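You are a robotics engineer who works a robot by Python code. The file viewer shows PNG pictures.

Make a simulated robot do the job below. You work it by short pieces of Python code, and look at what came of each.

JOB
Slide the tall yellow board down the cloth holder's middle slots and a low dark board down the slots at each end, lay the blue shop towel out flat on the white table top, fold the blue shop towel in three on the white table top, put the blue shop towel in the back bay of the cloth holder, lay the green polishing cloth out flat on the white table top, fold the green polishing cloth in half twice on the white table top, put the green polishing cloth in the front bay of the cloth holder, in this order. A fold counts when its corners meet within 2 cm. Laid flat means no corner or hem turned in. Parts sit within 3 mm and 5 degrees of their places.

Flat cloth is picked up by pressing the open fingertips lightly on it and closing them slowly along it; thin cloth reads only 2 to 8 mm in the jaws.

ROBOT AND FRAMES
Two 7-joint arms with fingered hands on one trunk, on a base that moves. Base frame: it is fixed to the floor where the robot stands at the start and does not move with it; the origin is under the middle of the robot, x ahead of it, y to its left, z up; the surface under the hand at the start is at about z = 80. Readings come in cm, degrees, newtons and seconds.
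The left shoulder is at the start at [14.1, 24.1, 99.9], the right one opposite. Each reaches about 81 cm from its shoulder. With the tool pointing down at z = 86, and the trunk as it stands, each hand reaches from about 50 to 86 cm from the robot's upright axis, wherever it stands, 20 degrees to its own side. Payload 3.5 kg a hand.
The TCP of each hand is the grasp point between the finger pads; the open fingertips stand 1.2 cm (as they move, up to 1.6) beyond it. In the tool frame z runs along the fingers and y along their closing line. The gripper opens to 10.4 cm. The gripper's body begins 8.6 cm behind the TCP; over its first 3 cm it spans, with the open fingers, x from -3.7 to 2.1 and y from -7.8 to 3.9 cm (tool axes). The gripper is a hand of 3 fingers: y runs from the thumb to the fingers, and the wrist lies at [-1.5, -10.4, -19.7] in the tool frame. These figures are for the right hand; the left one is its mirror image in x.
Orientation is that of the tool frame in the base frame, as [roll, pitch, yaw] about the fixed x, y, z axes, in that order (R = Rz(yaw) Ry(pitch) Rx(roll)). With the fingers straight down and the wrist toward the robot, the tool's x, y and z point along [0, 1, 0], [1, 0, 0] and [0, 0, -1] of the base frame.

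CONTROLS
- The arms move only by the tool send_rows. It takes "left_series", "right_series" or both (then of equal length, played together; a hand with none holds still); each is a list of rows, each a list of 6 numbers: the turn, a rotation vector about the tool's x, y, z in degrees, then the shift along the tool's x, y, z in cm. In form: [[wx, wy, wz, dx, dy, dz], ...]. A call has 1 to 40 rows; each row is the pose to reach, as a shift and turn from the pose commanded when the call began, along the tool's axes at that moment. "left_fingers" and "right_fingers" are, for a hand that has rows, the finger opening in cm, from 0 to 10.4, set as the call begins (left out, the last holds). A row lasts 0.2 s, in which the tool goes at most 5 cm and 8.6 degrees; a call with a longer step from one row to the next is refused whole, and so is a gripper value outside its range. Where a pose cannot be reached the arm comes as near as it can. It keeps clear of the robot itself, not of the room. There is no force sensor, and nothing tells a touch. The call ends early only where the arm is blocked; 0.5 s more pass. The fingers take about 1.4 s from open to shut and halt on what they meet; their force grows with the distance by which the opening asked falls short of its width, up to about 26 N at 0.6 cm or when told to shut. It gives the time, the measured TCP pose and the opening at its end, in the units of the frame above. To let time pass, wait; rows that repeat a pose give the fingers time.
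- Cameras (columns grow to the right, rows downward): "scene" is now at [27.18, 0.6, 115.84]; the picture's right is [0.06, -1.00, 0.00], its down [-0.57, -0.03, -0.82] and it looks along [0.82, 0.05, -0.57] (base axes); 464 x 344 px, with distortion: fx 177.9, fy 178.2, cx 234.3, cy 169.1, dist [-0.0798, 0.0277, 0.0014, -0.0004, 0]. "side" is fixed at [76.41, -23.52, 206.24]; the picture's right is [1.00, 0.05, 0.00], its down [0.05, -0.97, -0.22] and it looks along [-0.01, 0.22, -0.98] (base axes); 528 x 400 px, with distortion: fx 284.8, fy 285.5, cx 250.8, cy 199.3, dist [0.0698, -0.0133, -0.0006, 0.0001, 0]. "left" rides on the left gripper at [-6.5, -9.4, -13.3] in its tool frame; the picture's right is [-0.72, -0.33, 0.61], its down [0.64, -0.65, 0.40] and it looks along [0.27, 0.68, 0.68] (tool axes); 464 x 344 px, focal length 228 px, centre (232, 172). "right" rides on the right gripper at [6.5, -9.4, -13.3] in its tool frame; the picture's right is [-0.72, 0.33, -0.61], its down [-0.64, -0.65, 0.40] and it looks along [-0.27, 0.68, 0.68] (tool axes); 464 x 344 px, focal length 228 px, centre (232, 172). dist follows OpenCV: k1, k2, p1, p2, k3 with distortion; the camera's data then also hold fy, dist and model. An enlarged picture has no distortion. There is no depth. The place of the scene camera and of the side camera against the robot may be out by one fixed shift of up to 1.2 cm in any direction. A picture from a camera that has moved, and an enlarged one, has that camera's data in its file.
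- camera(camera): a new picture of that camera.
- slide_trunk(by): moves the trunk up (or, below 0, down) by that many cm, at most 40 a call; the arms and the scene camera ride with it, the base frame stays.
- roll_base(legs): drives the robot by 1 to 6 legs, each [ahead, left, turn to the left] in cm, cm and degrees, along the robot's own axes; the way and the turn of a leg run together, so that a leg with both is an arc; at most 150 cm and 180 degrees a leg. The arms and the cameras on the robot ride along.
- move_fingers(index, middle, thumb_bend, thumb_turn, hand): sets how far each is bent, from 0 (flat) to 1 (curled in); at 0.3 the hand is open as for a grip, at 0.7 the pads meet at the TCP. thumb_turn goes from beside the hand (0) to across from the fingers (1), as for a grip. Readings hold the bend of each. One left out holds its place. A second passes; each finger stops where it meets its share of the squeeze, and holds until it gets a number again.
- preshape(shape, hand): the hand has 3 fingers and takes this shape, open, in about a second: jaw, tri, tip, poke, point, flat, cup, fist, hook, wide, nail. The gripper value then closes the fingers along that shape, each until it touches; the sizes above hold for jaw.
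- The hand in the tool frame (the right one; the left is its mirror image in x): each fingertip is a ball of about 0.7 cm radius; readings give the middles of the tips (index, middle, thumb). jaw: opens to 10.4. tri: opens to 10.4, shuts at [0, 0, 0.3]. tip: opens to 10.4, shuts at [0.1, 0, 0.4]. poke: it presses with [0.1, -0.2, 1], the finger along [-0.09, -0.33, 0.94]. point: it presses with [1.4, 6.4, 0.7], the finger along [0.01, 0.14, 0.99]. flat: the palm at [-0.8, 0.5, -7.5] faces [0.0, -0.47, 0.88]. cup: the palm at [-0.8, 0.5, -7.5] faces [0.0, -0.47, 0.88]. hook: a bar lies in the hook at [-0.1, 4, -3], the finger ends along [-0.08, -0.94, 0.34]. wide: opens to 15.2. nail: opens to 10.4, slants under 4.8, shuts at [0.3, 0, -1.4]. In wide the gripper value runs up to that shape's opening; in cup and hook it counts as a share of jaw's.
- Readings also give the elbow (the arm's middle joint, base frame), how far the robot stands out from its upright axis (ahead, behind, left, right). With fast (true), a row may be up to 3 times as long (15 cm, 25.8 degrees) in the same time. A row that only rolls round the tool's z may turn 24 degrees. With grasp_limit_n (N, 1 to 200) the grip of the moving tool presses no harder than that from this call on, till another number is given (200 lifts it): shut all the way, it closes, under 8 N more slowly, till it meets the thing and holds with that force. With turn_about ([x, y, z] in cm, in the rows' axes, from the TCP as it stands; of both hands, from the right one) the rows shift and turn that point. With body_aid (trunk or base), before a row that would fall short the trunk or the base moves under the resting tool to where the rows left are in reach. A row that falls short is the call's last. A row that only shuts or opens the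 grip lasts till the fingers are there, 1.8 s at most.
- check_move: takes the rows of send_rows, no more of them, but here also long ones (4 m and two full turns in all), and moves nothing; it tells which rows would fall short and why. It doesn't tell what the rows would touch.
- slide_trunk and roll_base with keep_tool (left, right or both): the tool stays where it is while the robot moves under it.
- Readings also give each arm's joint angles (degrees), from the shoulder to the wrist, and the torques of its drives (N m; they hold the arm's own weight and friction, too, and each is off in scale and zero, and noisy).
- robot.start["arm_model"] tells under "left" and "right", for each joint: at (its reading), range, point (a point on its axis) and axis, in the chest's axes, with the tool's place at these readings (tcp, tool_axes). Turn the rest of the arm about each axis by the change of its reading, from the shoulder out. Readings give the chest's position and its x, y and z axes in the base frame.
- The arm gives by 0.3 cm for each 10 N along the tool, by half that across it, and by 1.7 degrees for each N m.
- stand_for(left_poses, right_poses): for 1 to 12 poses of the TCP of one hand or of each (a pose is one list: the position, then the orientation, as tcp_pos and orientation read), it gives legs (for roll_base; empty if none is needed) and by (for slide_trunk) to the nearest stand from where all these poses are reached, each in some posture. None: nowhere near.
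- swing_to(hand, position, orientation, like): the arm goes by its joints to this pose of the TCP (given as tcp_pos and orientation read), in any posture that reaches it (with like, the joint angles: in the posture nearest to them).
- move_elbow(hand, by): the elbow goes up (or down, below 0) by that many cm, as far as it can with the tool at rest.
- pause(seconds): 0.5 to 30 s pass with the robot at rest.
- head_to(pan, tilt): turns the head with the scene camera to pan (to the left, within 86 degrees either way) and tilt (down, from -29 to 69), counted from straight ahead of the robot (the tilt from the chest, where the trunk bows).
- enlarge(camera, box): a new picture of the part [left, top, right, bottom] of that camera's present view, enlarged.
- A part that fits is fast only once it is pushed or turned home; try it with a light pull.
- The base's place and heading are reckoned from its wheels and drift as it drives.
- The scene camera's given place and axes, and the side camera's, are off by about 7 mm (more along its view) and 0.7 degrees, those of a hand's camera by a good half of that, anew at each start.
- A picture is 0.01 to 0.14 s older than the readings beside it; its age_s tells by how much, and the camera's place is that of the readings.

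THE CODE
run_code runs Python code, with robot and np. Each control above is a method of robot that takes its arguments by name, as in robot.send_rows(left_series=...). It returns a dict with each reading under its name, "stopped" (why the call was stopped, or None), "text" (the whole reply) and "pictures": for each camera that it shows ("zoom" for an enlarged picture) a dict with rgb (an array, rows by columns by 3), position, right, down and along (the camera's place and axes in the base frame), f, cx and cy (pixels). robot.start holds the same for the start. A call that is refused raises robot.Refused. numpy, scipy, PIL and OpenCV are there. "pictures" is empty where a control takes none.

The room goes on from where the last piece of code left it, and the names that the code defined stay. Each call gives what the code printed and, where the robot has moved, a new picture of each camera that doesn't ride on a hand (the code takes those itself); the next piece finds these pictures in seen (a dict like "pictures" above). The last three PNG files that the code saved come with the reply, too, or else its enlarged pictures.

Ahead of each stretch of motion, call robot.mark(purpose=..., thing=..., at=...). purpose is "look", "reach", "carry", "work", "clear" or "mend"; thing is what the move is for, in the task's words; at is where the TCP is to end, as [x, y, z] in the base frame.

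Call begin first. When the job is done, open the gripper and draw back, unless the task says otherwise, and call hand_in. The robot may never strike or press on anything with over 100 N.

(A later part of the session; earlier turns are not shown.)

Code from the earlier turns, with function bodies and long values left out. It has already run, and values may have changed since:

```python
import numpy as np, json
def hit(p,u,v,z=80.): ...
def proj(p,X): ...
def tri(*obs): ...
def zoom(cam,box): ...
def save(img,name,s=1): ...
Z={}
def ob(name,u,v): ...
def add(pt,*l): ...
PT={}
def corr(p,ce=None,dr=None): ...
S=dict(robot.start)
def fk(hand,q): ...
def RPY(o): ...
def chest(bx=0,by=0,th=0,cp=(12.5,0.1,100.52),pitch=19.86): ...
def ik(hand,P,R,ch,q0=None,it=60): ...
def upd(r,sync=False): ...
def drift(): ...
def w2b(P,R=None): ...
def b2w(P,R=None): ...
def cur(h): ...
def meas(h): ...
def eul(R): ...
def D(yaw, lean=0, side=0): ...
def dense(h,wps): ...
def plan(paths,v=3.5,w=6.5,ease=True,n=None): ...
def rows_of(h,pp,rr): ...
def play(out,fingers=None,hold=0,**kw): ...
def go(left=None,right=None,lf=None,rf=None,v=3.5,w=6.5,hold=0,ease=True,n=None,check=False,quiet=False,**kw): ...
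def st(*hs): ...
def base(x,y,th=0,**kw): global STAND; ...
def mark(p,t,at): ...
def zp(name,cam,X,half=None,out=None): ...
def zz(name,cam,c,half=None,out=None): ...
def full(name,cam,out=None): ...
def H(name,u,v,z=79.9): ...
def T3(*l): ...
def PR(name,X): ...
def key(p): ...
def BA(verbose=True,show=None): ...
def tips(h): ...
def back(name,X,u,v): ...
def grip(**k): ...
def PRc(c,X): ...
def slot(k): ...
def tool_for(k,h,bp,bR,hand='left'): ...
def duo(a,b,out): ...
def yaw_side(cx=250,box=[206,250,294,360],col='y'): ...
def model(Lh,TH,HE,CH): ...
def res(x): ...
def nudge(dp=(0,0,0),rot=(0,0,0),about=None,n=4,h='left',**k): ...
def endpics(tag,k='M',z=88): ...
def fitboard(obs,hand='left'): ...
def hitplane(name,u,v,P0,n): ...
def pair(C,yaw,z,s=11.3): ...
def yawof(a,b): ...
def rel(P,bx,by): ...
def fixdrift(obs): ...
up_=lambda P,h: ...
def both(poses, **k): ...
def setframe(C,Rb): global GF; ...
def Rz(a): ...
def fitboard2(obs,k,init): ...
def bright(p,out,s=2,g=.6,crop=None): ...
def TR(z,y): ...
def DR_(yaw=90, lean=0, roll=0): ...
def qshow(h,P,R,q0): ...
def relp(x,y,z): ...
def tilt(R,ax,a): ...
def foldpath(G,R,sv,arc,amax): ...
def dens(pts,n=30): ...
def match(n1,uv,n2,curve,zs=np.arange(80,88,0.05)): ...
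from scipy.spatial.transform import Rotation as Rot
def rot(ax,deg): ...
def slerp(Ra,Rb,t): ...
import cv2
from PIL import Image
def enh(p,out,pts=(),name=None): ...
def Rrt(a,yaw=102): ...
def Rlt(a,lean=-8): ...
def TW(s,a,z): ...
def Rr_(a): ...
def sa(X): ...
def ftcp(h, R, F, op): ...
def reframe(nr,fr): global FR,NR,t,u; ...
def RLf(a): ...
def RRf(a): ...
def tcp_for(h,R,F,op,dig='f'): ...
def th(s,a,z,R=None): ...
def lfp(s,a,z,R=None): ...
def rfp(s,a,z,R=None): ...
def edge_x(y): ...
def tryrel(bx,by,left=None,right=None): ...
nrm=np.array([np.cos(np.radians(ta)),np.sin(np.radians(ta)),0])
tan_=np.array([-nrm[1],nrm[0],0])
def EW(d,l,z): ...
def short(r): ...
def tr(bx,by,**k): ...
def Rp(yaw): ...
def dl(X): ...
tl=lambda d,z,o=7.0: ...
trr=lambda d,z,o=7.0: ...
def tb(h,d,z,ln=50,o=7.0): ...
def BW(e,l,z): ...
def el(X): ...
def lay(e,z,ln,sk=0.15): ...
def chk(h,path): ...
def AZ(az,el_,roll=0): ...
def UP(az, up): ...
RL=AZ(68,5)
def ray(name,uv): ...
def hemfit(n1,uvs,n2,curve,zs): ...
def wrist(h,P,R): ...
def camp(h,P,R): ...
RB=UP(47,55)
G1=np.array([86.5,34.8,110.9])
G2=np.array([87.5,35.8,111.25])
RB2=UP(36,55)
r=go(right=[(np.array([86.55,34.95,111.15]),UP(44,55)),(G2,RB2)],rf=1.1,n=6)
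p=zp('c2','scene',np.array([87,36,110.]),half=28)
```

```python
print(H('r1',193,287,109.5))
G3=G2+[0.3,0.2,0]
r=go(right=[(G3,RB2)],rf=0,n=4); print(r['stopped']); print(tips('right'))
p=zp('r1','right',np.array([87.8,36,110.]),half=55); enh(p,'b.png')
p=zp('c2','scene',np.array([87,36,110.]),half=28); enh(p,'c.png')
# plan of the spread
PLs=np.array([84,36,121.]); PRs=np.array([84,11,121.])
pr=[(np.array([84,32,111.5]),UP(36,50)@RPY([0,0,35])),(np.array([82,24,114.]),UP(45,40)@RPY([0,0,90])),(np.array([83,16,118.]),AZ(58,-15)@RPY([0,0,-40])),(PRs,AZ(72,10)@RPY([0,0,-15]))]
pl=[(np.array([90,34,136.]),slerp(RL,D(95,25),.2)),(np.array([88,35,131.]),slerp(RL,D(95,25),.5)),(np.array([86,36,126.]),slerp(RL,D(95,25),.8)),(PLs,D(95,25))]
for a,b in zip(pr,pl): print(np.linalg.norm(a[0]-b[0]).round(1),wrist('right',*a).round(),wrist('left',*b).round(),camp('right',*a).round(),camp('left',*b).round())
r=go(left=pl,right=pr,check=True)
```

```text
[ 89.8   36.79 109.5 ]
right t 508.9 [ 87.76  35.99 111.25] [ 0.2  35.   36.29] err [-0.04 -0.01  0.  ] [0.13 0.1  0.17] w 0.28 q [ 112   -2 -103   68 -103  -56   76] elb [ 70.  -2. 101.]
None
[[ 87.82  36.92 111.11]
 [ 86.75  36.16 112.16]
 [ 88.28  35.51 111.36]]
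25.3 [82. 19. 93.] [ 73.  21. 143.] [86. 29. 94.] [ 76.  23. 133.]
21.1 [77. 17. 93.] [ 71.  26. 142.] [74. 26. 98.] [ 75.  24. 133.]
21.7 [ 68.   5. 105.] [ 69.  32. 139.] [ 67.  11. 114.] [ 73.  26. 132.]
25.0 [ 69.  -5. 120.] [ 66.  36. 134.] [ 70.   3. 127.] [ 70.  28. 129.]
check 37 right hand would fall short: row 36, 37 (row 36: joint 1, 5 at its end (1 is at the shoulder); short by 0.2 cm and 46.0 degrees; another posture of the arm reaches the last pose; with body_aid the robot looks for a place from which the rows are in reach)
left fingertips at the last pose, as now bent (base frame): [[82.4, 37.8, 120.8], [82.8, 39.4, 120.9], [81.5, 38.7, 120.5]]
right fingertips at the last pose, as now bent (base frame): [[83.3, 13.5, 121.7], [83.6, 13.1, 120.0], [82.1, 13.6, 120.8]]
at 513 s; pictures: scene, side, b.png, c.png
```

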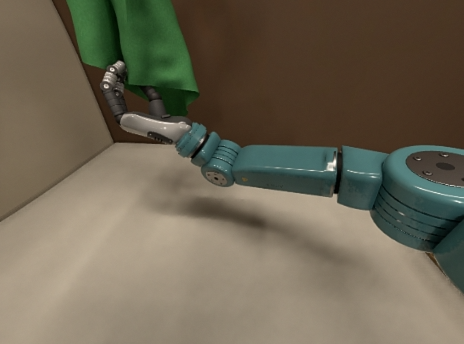

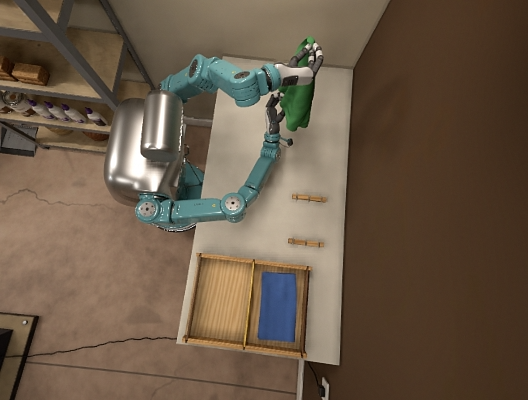

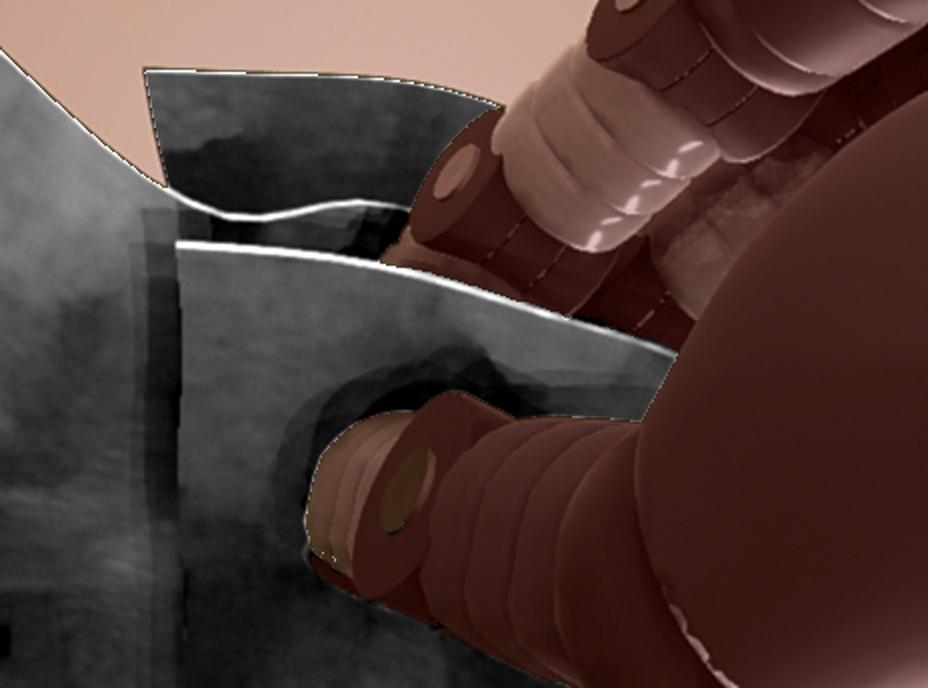

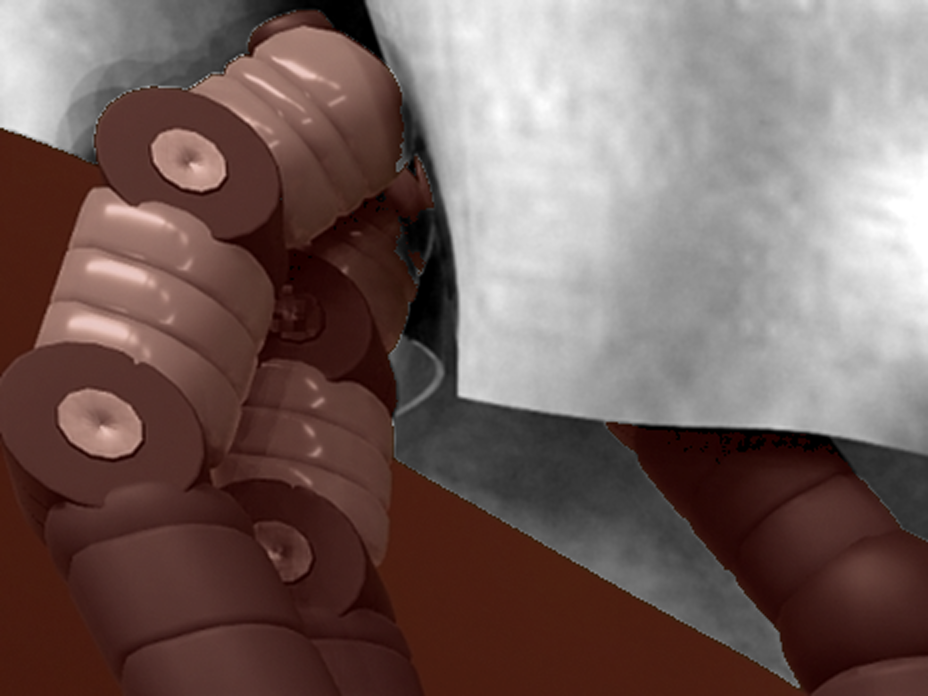

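```python
fa=np.array([0,.6,.8])
def minrot(a,b):
    a=a/np.linalg.norm(a); b=b/np.linalg.norm(b); c=np.cross(a,b); s=np.linalg.norm(c)
    return np.eye(3) if s<1e-9 else Rot.from_rotvec(c/s*np.arctan2(s,a@b)).as_matrix()
def fpath(R0,R1,fs,fr):
    Rs=[]; R=R0
    for f in list(fs)+[R1@fa]:
        R=minrot(R@fa,np.array(f,float))@R; Rs.append(R)
    ang=np.degrees(Rot.from_matrix(Rs[-1].T@R1).as_rotvec()@fa)%360
    print('roll',ang.round())
    return [R@Rot.from_rotvec(fa*np.radians(ang*t)).as_matrix() for R,t in zip(Rs,list(fr)+[1])]
Pr0,Rr0=cur('right'); ht=Rr0.T@np.array([.1,-.1,.99])
Rend=AZ(66,15)@RPY([0,0,-10])
Rs=fpath(Rr0,Rend,[(.42,.55,.72),(.75,.38,.54),(.9,.36,.22)],[.2,.48,.76])
Ps=[np.array(p,float) for p in ([85,31,112],[84,24,114],[85,17,117],[86,10,120])]
pr=list(zip(Ps,Rs))
RLh=D(95,25); PLs=np.array([86,35,120.])
pl=[(np.array([90,35,136.]),slerp(RL,RLh,.2)),(np.array([88,36,131.]),slerp(RL,RLh,.5)),(np.array([87,36,125.]),slerp(RL,RLh,.8)),(PLs,RLh)]
for a,b in zip(pr,pl):
    d=b[0]-a[0]; print(np.linalg.norm(d).round(1),'mis',np.degrees(np.arccos(a[1]@ht@d/np.linalg.norm(d))).round(),'z',a[1][:,2].round(2),'y',a[1][:,1].round(2),wrist('right',*a).round(),wrist('left',*b).round(),camp('right',*a).round(),camp('left',*b).round())
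r=go(left=pl,right=pr,check=True)
```

```text
roll 160.0
24.8 mis 44.0 z [0.87 0.19 0.46] y [-0.46  0.66  0.59] [72. 19. 98.] [ 73.  22. 143.] [79. 27. 96.] [ 76.  24. 133.]
21.2 mis 92.0 z [ 0.94  0.34 -0.06] y [-0.    0.18  0.98] [ 66.  14. 105.] [ 71.  27. 142.] [ 69.  24. 104.] [ 75.  25. 133.]
20.7 mis 91.0 z [ 0.7   0.65 -0.3 ] y [ 0.58 -0.26  0.77] [ 66.   6. 114.] [ 70.  32. 138.] [ 68.  15. 117.] [ 74.  26. 131.]
25.0 mis 52.0 z [ 0.39  0.88 -0.26] y [ 0.92 -0.36  0.17] [ 69.  -4. 122.] [ 68.  35. 133.] [ 72.   4. 128.] [ 72.  27. 128.]
check 35 every row is in reach
left fingertips at the last pose, as now bent (base frame): [[84.4, 36.9, 119.8], [84.8, 38.4, 119.9], [83.5, 37.8, 119.5]]
right fingertips at the last pose, as now bent (base frame): [[85.4, 12.5, 120.6], [85.5, 11.9, 119.0], [84.1, 12.7, 119.8]]
at 517 s; pictures: scene, side
```

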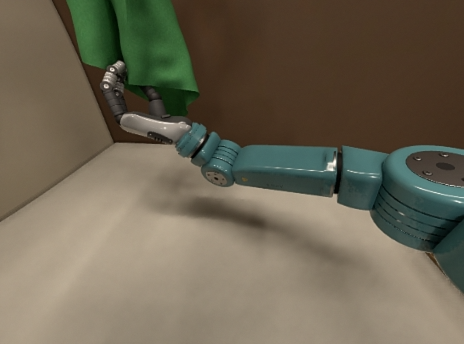

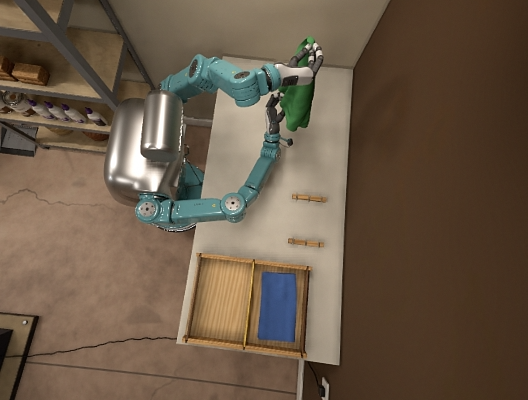

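```python
mark('work','green polishing cloth',pr[-1][0])
r=go(left=pl,right=pr,w=6.5); print(r['stopped'])
p=full('l0','left'); bright(p,'a.png')
p=full('r0','right'); bright(p,'b.png')
p=zp('c0','scene',np.array([86,22,103]),half=100); enh(p,'c.png')
```

```text
left t 524.9 [ 86.02  35.04 119.97] [155.    -0.1   94.99] err [ 0.02  0.04 -0.03] [ 0.1   0.01 -0.01] w 0.0 q [ 144   35  -65   96   65 -104   57] elb [ 61.  58. 116.]
right t 524.9 [ 86.03  10.21 119.94] [146.9  -72.1  100.39] err [ 0.03  0.21 -0.06] [ 0.07 -0.04 -0.03] w 0.23 q [ 96  14 -18 116  40 -91  96] elb [ 69. -12.  96.]
None
at 527 s; pictures: scene, side, a.png, b.png, c.png
```

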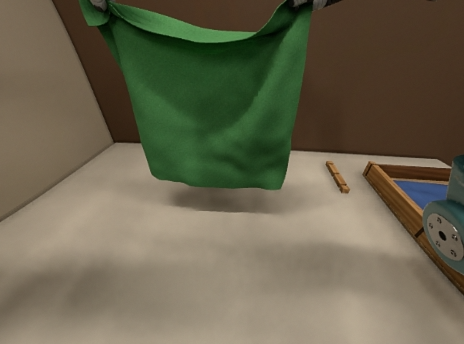

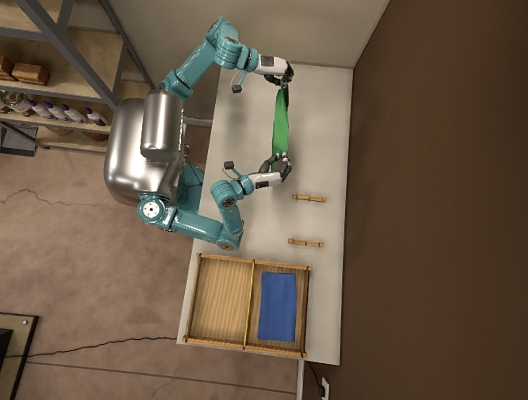

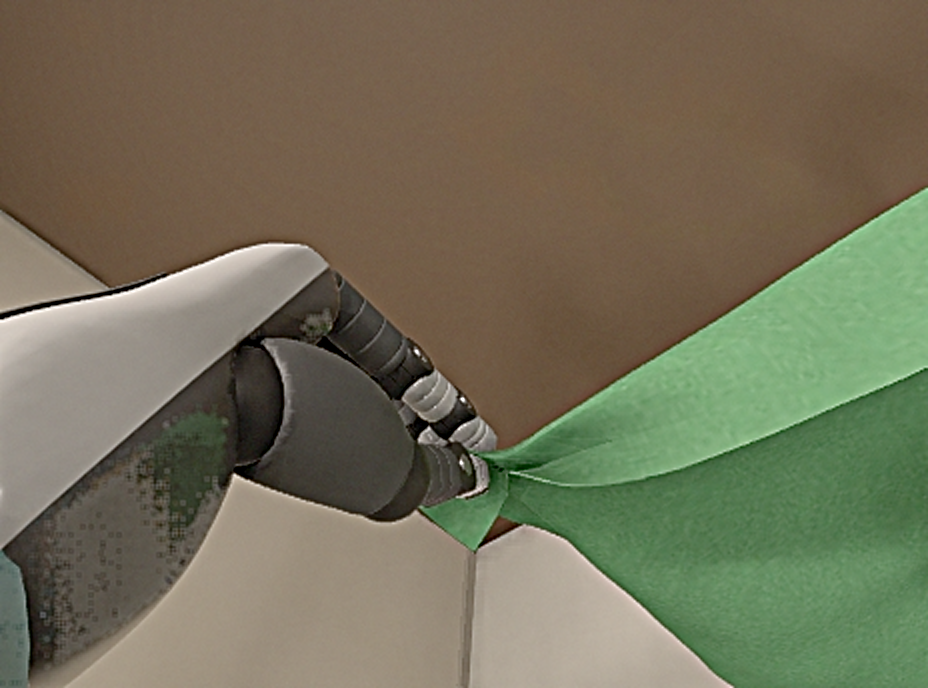

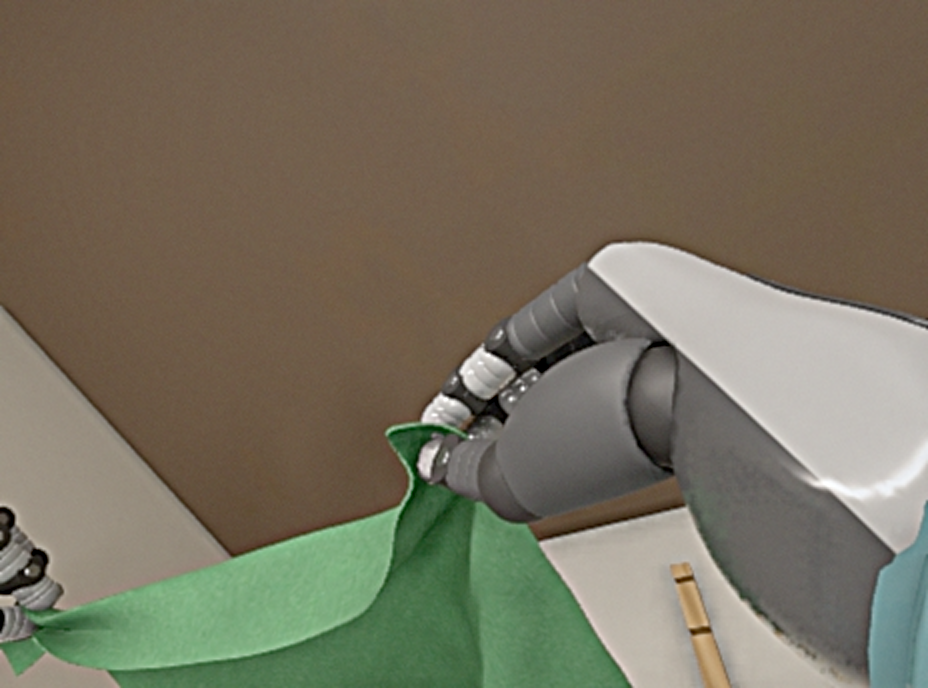

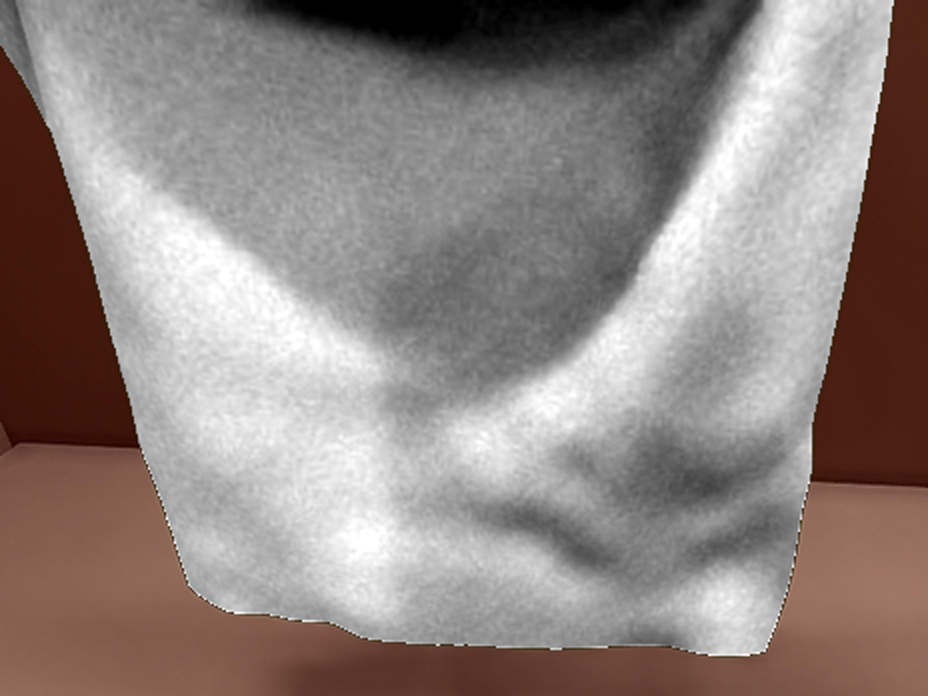

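```python
def onx(name,u,v,x):
    o,d=ray(corr(Z[name]),(u+.5)/2-.5,(v+.5)/2-.5); return o+d*(x-o[0])/d[0]
for uv in ((190,587),(235,612),(480,645),(765,654)): print(onx('c0',*uv,86).round(1))
p=zp('s0','side',np.array([86,22,105]),half=50); bright(p,'a.png')
p=zp('c1','scene',onx('c0',200,590,86),half=30); enh(p,'b.png')
p=zp('c2','scene',onx('c0',765,620,86),half=30); enh(p,'c.png')
```

```text
[86.  36.6 91.4]
[86.  34.7 89.9]
[86.  22.5 88. ]
[86.   8.  87.8]
at 527 s; pictures: a.png, b.png, c.png
```

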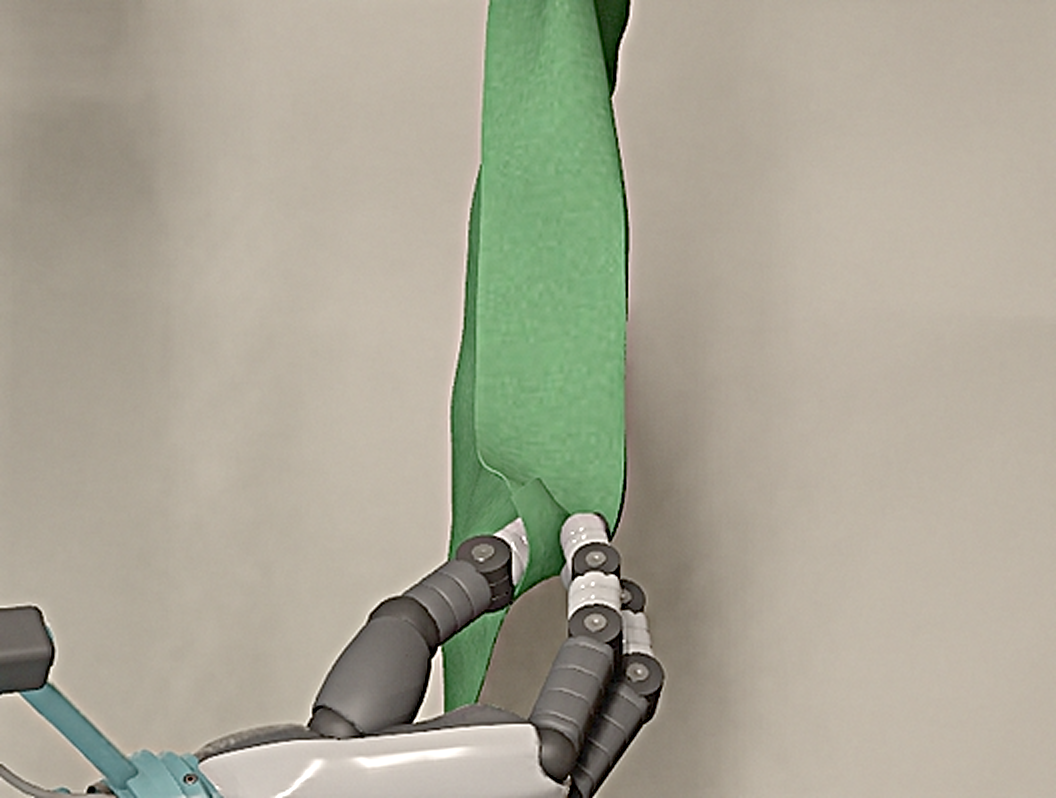

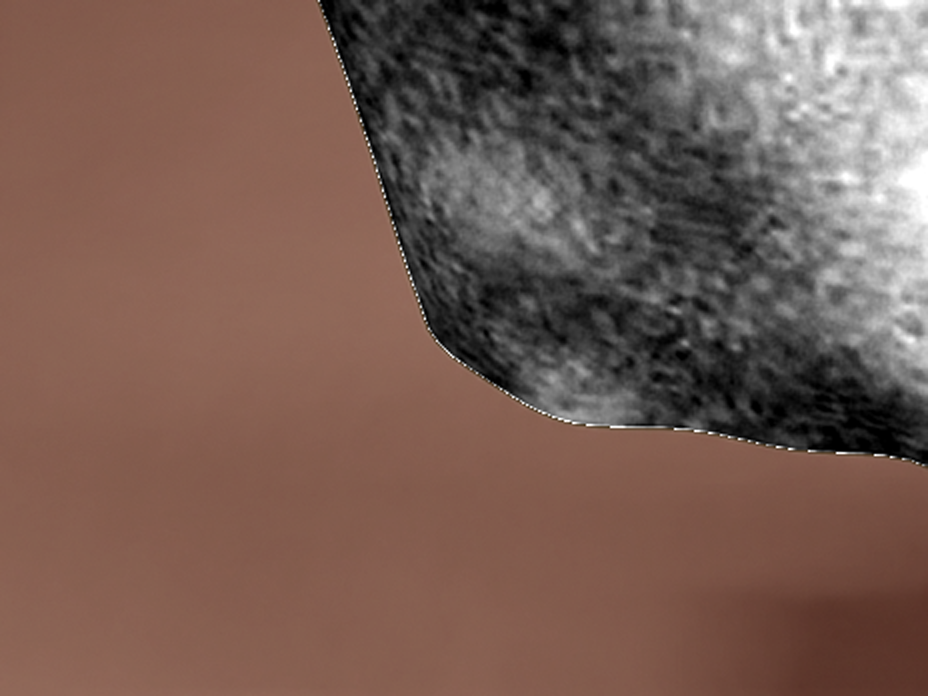

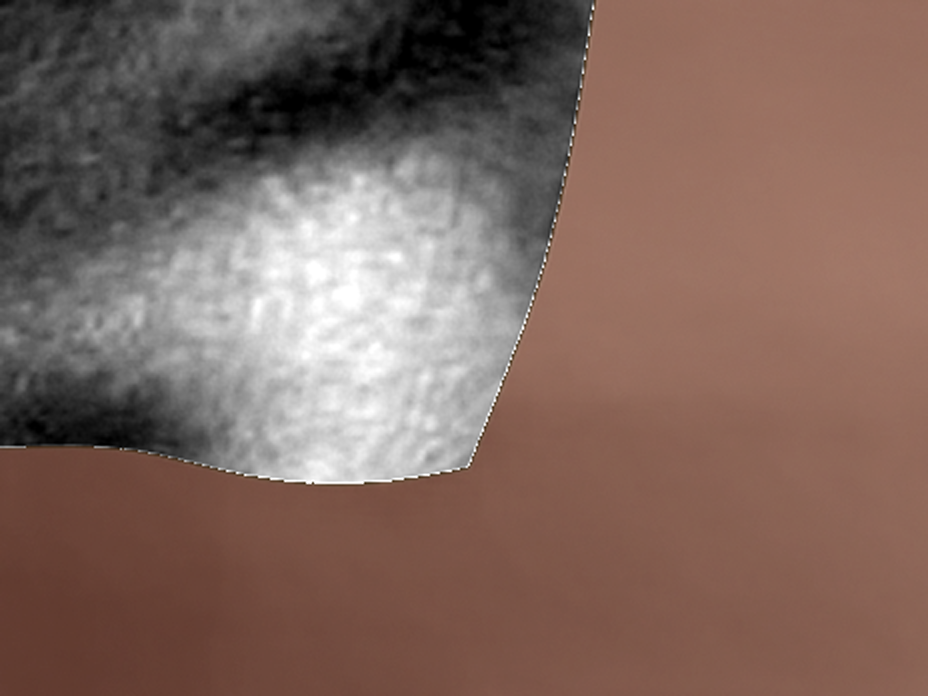

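```python
print(nrm,tan_)
lLg,lRg=13.6,-12.2
def ld(d,z,ln,az,el_,ro):
    return (EW(d+1.6,lLg,z-1.9),D(88,ln)),(EW(d,lRg,z),AZ(az,el_)@RPY([0,0,ro]))
W=[ld(35.5,115,30,58,18,-10),ld(32,110.5,28,60,20,-10),ld(23,101,20,66,26,-12),ld(13,91,10,72,32,-14),ld(6.5,84.6,3,76,37,-15),ld(4,83.3,0,78,38,-15)]
for bx in (8,10,12):
    print(bx,tr(bx,3,left=[w[0] for w in W],right=[w[1] for w in W]))
for w in W: print(w[0][0].round(1),w[1][0].round(1),wrist('right',*w[1]).round())
```

```text
[ 1.   -0.07  0.  ] [0.07 1.   0.  ]
8 every row is in reach
10 right hand would fall short: row 23, 24 (row 23: joint 4 at its end (1 is at the shoulder); short by 1.7 cm and 1.0 degrees; the last pose is in reach with the trunk move
12 right hand would fall short: row 20, 21, 22, 23 (row 20: joint 4 at its end (1 is at the shoulder); short by 1.9 cm and 1.0 degrees; the last pose is in reach with the tr
[ 91.9  19.1 113.1] [ 88.5  -6.5 115. ] [ 70. -18. 118.]
[ 88.4  19.3 108.6] [ 85.1  -6.3 110.5] [ 67. -18. 114.]
[79.4 19.9 99.1] [ 76.1  -5.7 101. ] [ 59. -19. 106.]
[69.4 20.6 89.1] [66.1 -5.  91. ] [ 51. -20.  98.]
[62.9 21.  82.7] [59.6 -4.6 84.6] [ 46. -20.  93.]
[60.4 21.2 81.4] [57.1 -4.4 83.3] [ 44. -20.  92.]
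at 527 s; pictures: scene, side
```

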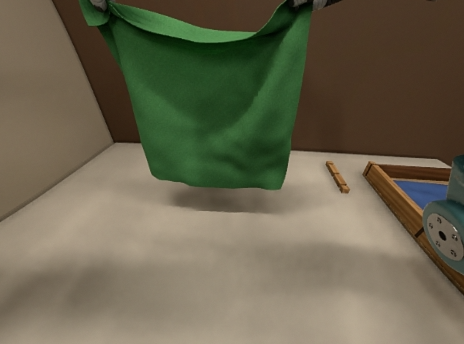

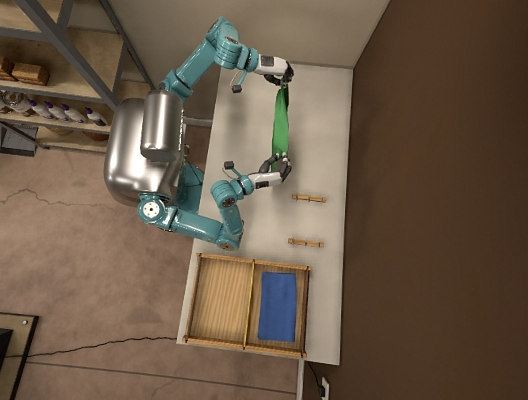

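```python
mark('carry','green polishing cloth',W[0][0][0])
r=upd(robot.move_elbow(hand='right',by=14)); print(r['stopped']); st('right')
if S['right_elbow'][2]>100:
    r=base(7.5,3); print(r['stopped']); st()
    p=full('c0','scene','a.png')
```

```text
None
right t 528.7 [ 86.03  10.04 119.95] [146.5  -72.   100.79] err [ 0.03  0.04 -0.05] [-0.   -0.17 -0.01] w 0.23 q [132  47 -72 116  58 -54 129] elb [ 60. -26. 110.]
base [6.39, 3.56, -0.1] chest [18.64, 3.61, 100.73]
None
left t 531.2 [ 66.41  20.84 119.94] [155.     0.    95.59] err [0. 0. 0.] [0. 0. 0.] w 0.0 q [ 144   35  -66   96   65 -104   57] elb [ 42.  43. 116.]
right t 531.2 [ 66.56  -4.02 120.01] [147.2  -72.   100.69] err [0. 0. 0.] [0. 0. 0.] w 0.23 q [132  47 -72 115  58 -54 128] elb [ 41. -41. 110.]
at 532 s; pictures: scene, side, a.png
```

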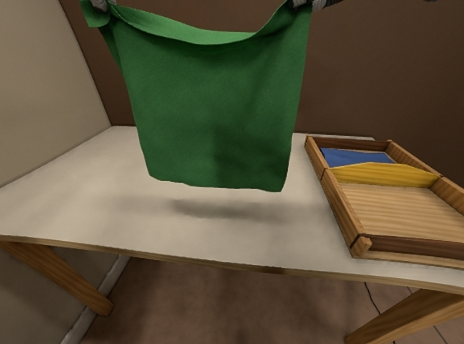

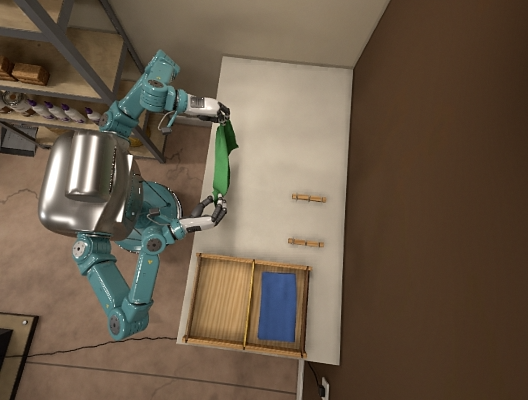

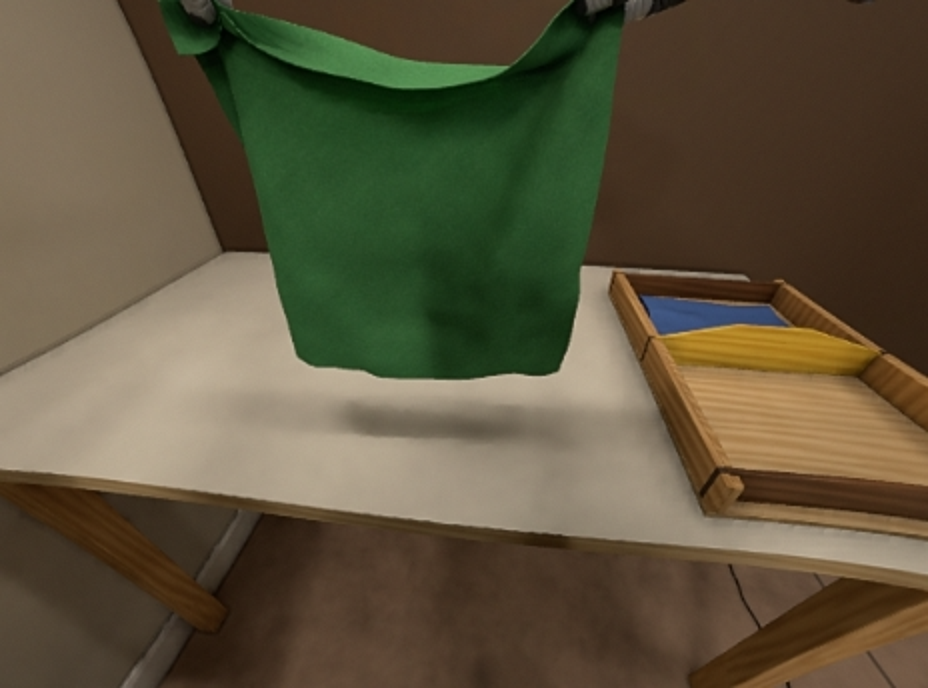

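```python
print(PT)
for k,o in (('LF','a.png'),('LM','b.png'),('LB','c.png')):
    p=zp('m'+k,'scene',PT[k],half=20); 
    im=cv2.resize(p['rgb'],None,fx=2,fy=2,interpolation=cv2.INTER_CUBIC); im=(255*(im/255.)**.7).astype(np.uint8)
    u,v=np.array(PR('m'+k,PT[k])).ravel()[:2]; print(k,u,v); cv2.circle(im,(int(u),int(v)),4,(0,255,255),-1); Image.fromarray(im).save(o)
```

```text
{'D1L': array([64.05, 39.29, 84.52]), 'D1R': array([56.65,  8.43, 84.51]), 'D2L': array([72.94, 39.08, 84.51]), 'D2R': array([71.57,  7.33, 84.5 ]), 'HB': array([ 54.85, -20.31,  80.07]), 'K1': array([94.98,  7.72, 80.07]), 'K2': array([94.87,  5.76, 80.07]), 'LB': array([100.86, -23.88,  85.47]), 'LF': array([ 56.58, -20.75,  85.47]), 'LM': array([ 78.72, -22.32,  85.47]), 'RB': array([ 98.56, -56.61,  85.48]), 'RF': array([ 54.27, -53.48,  85.47]), 'RM': array([ 76.42, -55.05,  85.47]), 'YL': array([88.43, 37.18, 84.49]), 'YR': array([83.31,  5.79, 84.51]), 'gA': array([106.44,  41.67,  80.1 ]), 'gB': array([98.45, 27.94, 80.66])}
LF 453.1878212310944 332.9064908099722
LM 460.5491767847252 346.998061984374
LB 460.7787337286138 342.0378398694761
at 535 s; pictures: a.png, b.png, c.png
```

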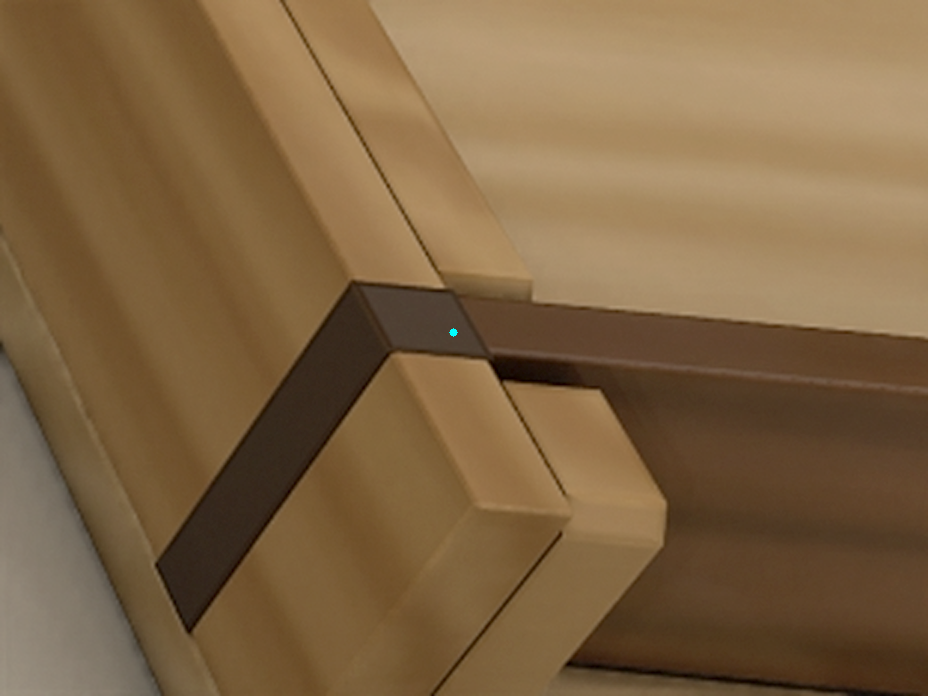

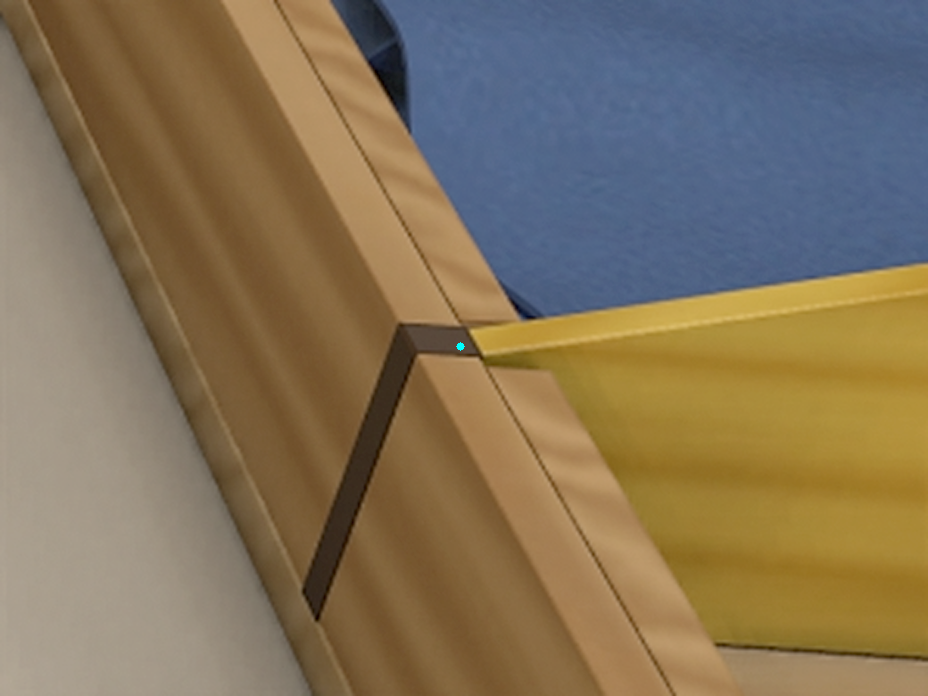

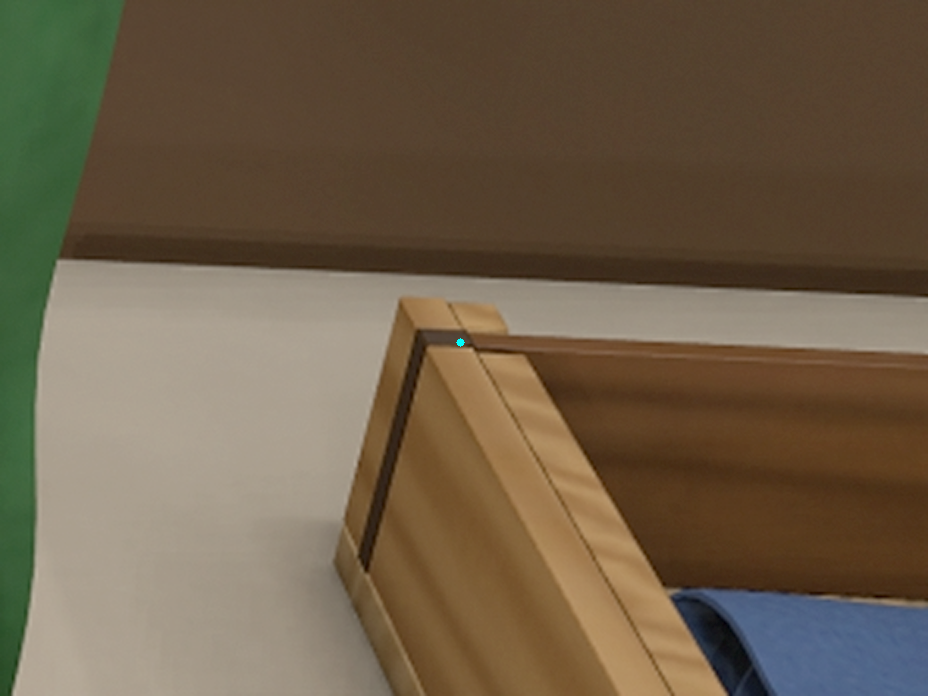

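```python
fixdrift([('LF','mLF',423,320),('LM','mLM',442,340),('LB','mLB',448,338)])
W=[ld(36,115.5,36,56,16,-10),ld(32.5,111,30,60,20,-10),ld(23.3,101.3,18,66,26,-12),ld(13.3,91.3,8,72,32,-14),ld(6.5,84.8,2,76,37,-15)]
r=go(left=[w[0] for w in W],right=[w[1] for w in W],check=True)
if r['text'].startswith('every row'):
    mark('carry','green polishing cloth',W[-1][0][0])
    r=go(left=[W[0][0]],right=[W[0][1]],v=2.6); print(r['stopped'])
    p=zp('s0','side',np.array([88,7,100]),half=55); bright(p,'a.png')
    p=zp('c0','scene',np.array([88,7,95]),half=80); enh(p,'b.png')
```

```text
drift [ 0.88 -1.83 -1.21] [-0.  -0.7  0.1  1.1 -0.2  0.8 -0.1 -0.2  0. ]
check 24 every row is in reach
left fingertips at the last pose, as now bent (base frame): [[61.6, 22.6, 82.8], [62.1, 24.1, 82.6], [60.7, 23.6, 82.7]]
right fingertips at the last pose, as now bent (base frame): [[59.4, -2.2, 85.2], [59.8, -3.3, 84.0], [58.2, -2.7, 84.5]]
left t 538.7 [ 92.45  18.88 113.64] [144.1   -0.2   88.09] err [ 0.1  -0.19  0.04] [0.2  0.09 0.09] w 0.0 q [128  16 -72  44  50 -54  32] elb [ 48.  33. 111.]
right t 538.7 [ 89.09  -6.51 115.4 ] [149.7  -71.2   87.39] err [ 0.05  0.05 -0.1 ] [ 0.01  0.29 -0.37] w 0.23 q [124  25 -79  66  55 -36 110] elb [ 48. -31. 108.]
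None
at 541 s; pictures: scene, side, a.png, b.png
```

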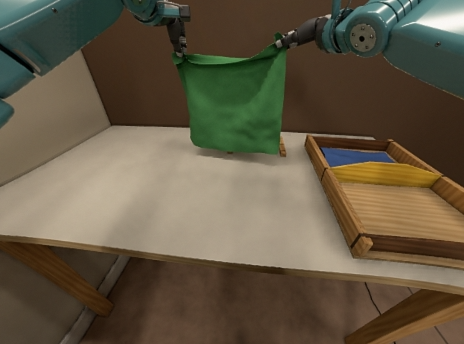

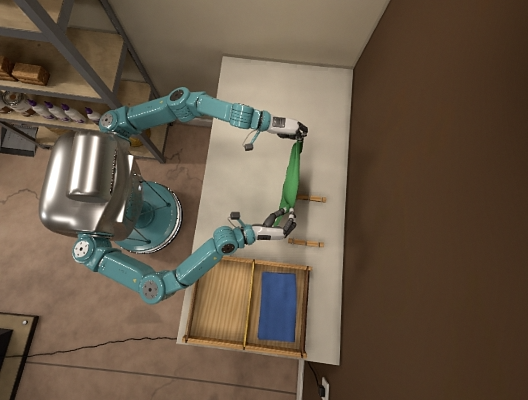

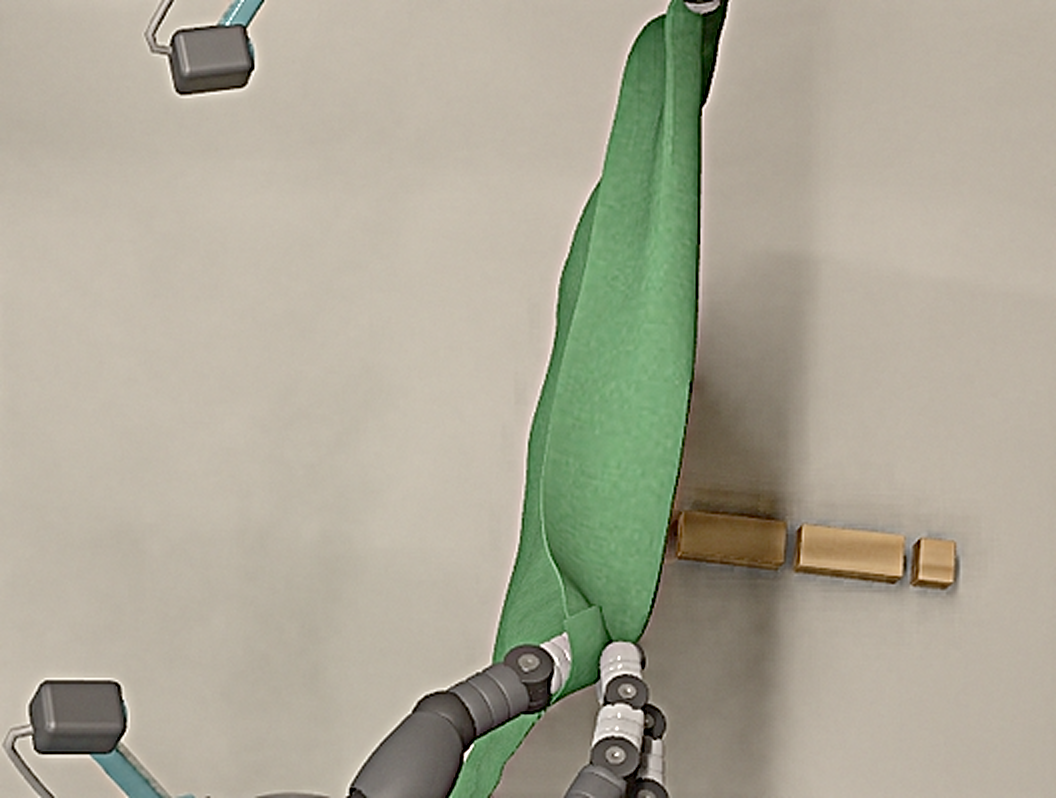

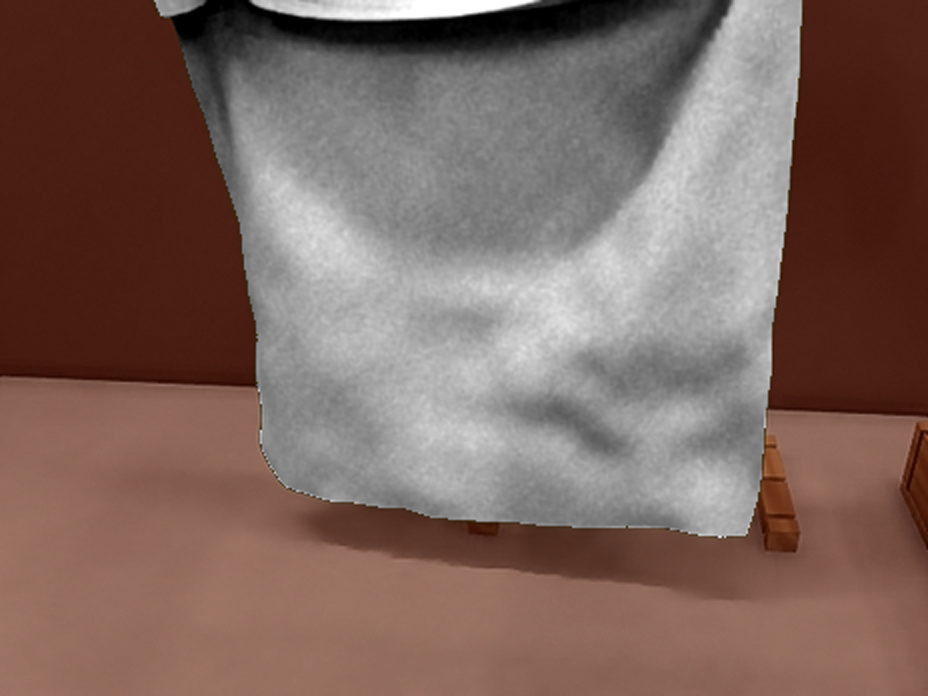

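```python
r=go(left=[w[0] for w in W[1:]],right=[w[1] for w in W[1:]],v=2.8); print(r['stopped'])
p=zp('s0','side',np.array([73,7,81]),half=50); bright(p,'a.png')
p=zp('c0','scene',np.array([70,7,82]),half=110); bright(p,'b.png')
```

```text
left t 545.4 [62.94 21.05 82.98] [178.1    0.    87.99] err [0.02 0.01 0.08] [ 0.    0.1  -0.01] w 0.0 q [105  54 -79 129  55 -86  73] elb [40. 50. 99.]
right t 545.4 [59.87 -4.64 84.79] [161.1  -50.3   99.89] err [ 0.26 -0.04 -0.01] [-0.19  0.   -0.07] w 0.23 q [ 93  60 -89 139  14 -44 126] elb [ 38. -45.  95.]
None
at 545 s; pictures: scene, side, a.png, b.png
```

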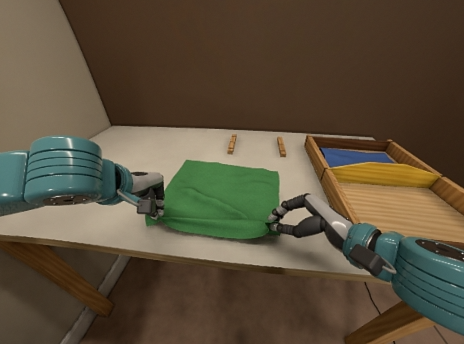

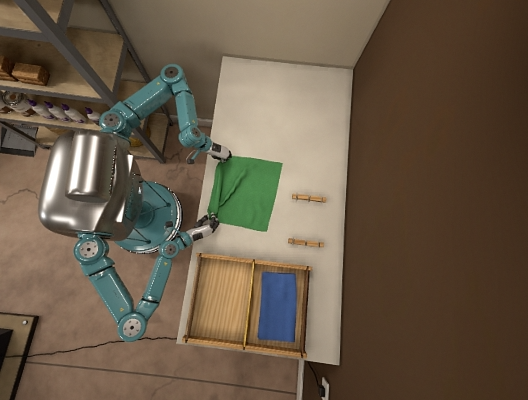

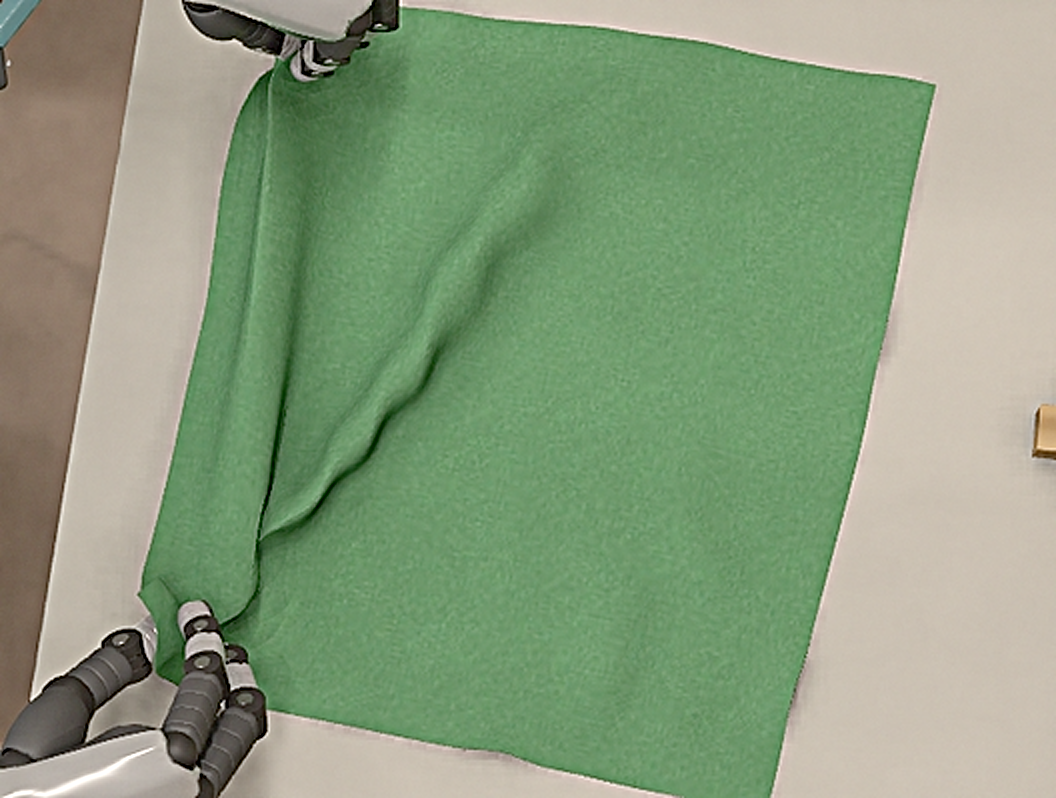

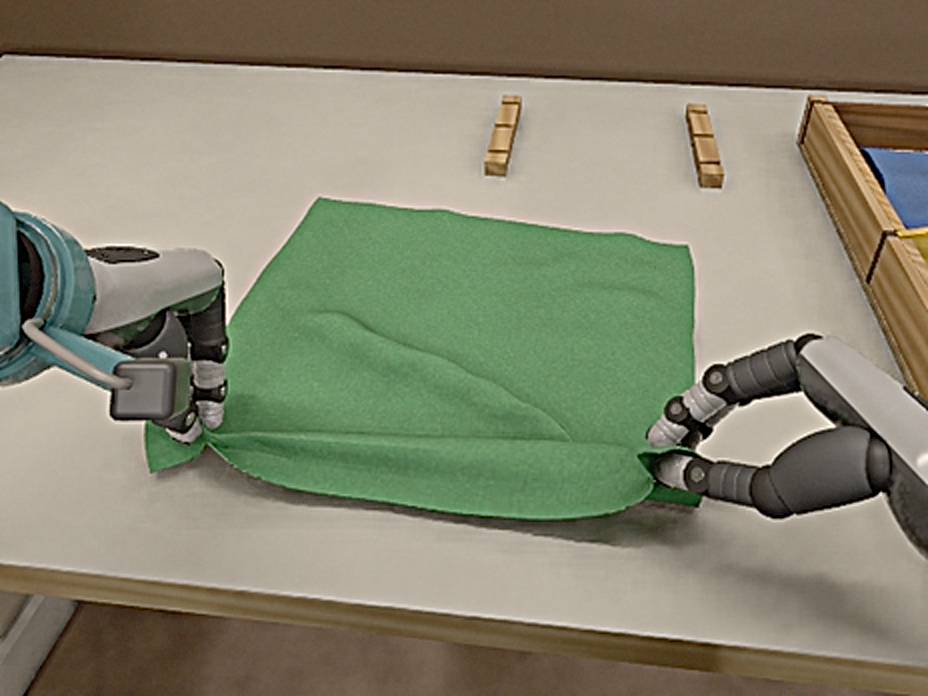

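```python
def dl2(X): return np.round(dl(X),1)
for nm,uv in (('D',(318,197)),('C',(690,245))): print(nm,dl2(H('c0',*uv,z=80.2)))
print('D',dl2(H('s0',936,85,z=80.2)),'lefthem',dl2(H('s0',440,12,z=80.2)),'righthem',dl2(H('s0',280,711,z=80.2)),dl2(H('s0',680,795,z=80.2)),'farhem',dl2(H('s0',775,795,z=80.2)))
print('edge',dl2(H('s0',138,5,z=80.06)),dl2(H('s0',32,700,z=80.06)))
print([dl2(meas(h)[0]) for h in('left','right')])
p=full('l0','left'); bright(p,'a.png')
p=full('r0','right'); bright(p,'b.png')
```

```text
D [35.3 16.9 80.2]
C [ 31.4 -15.8  80.2]
D [35.3 16.7 80.2] lefthem [13.1 17.6 80.2] righthem [ 10.4 -14.1  80.2] [ 27.4 -15.7  80.2] farhem [ 31.4 -15.3  80.2]
edge [-0.2 16.4 80.1] [ -0.1 -14.9  80.1]
[array([ 8.1, 13.6, 83. ]), array([  6.8, -12.2,  84.8])]
at 545 s; pictures: a.png, b.png
```

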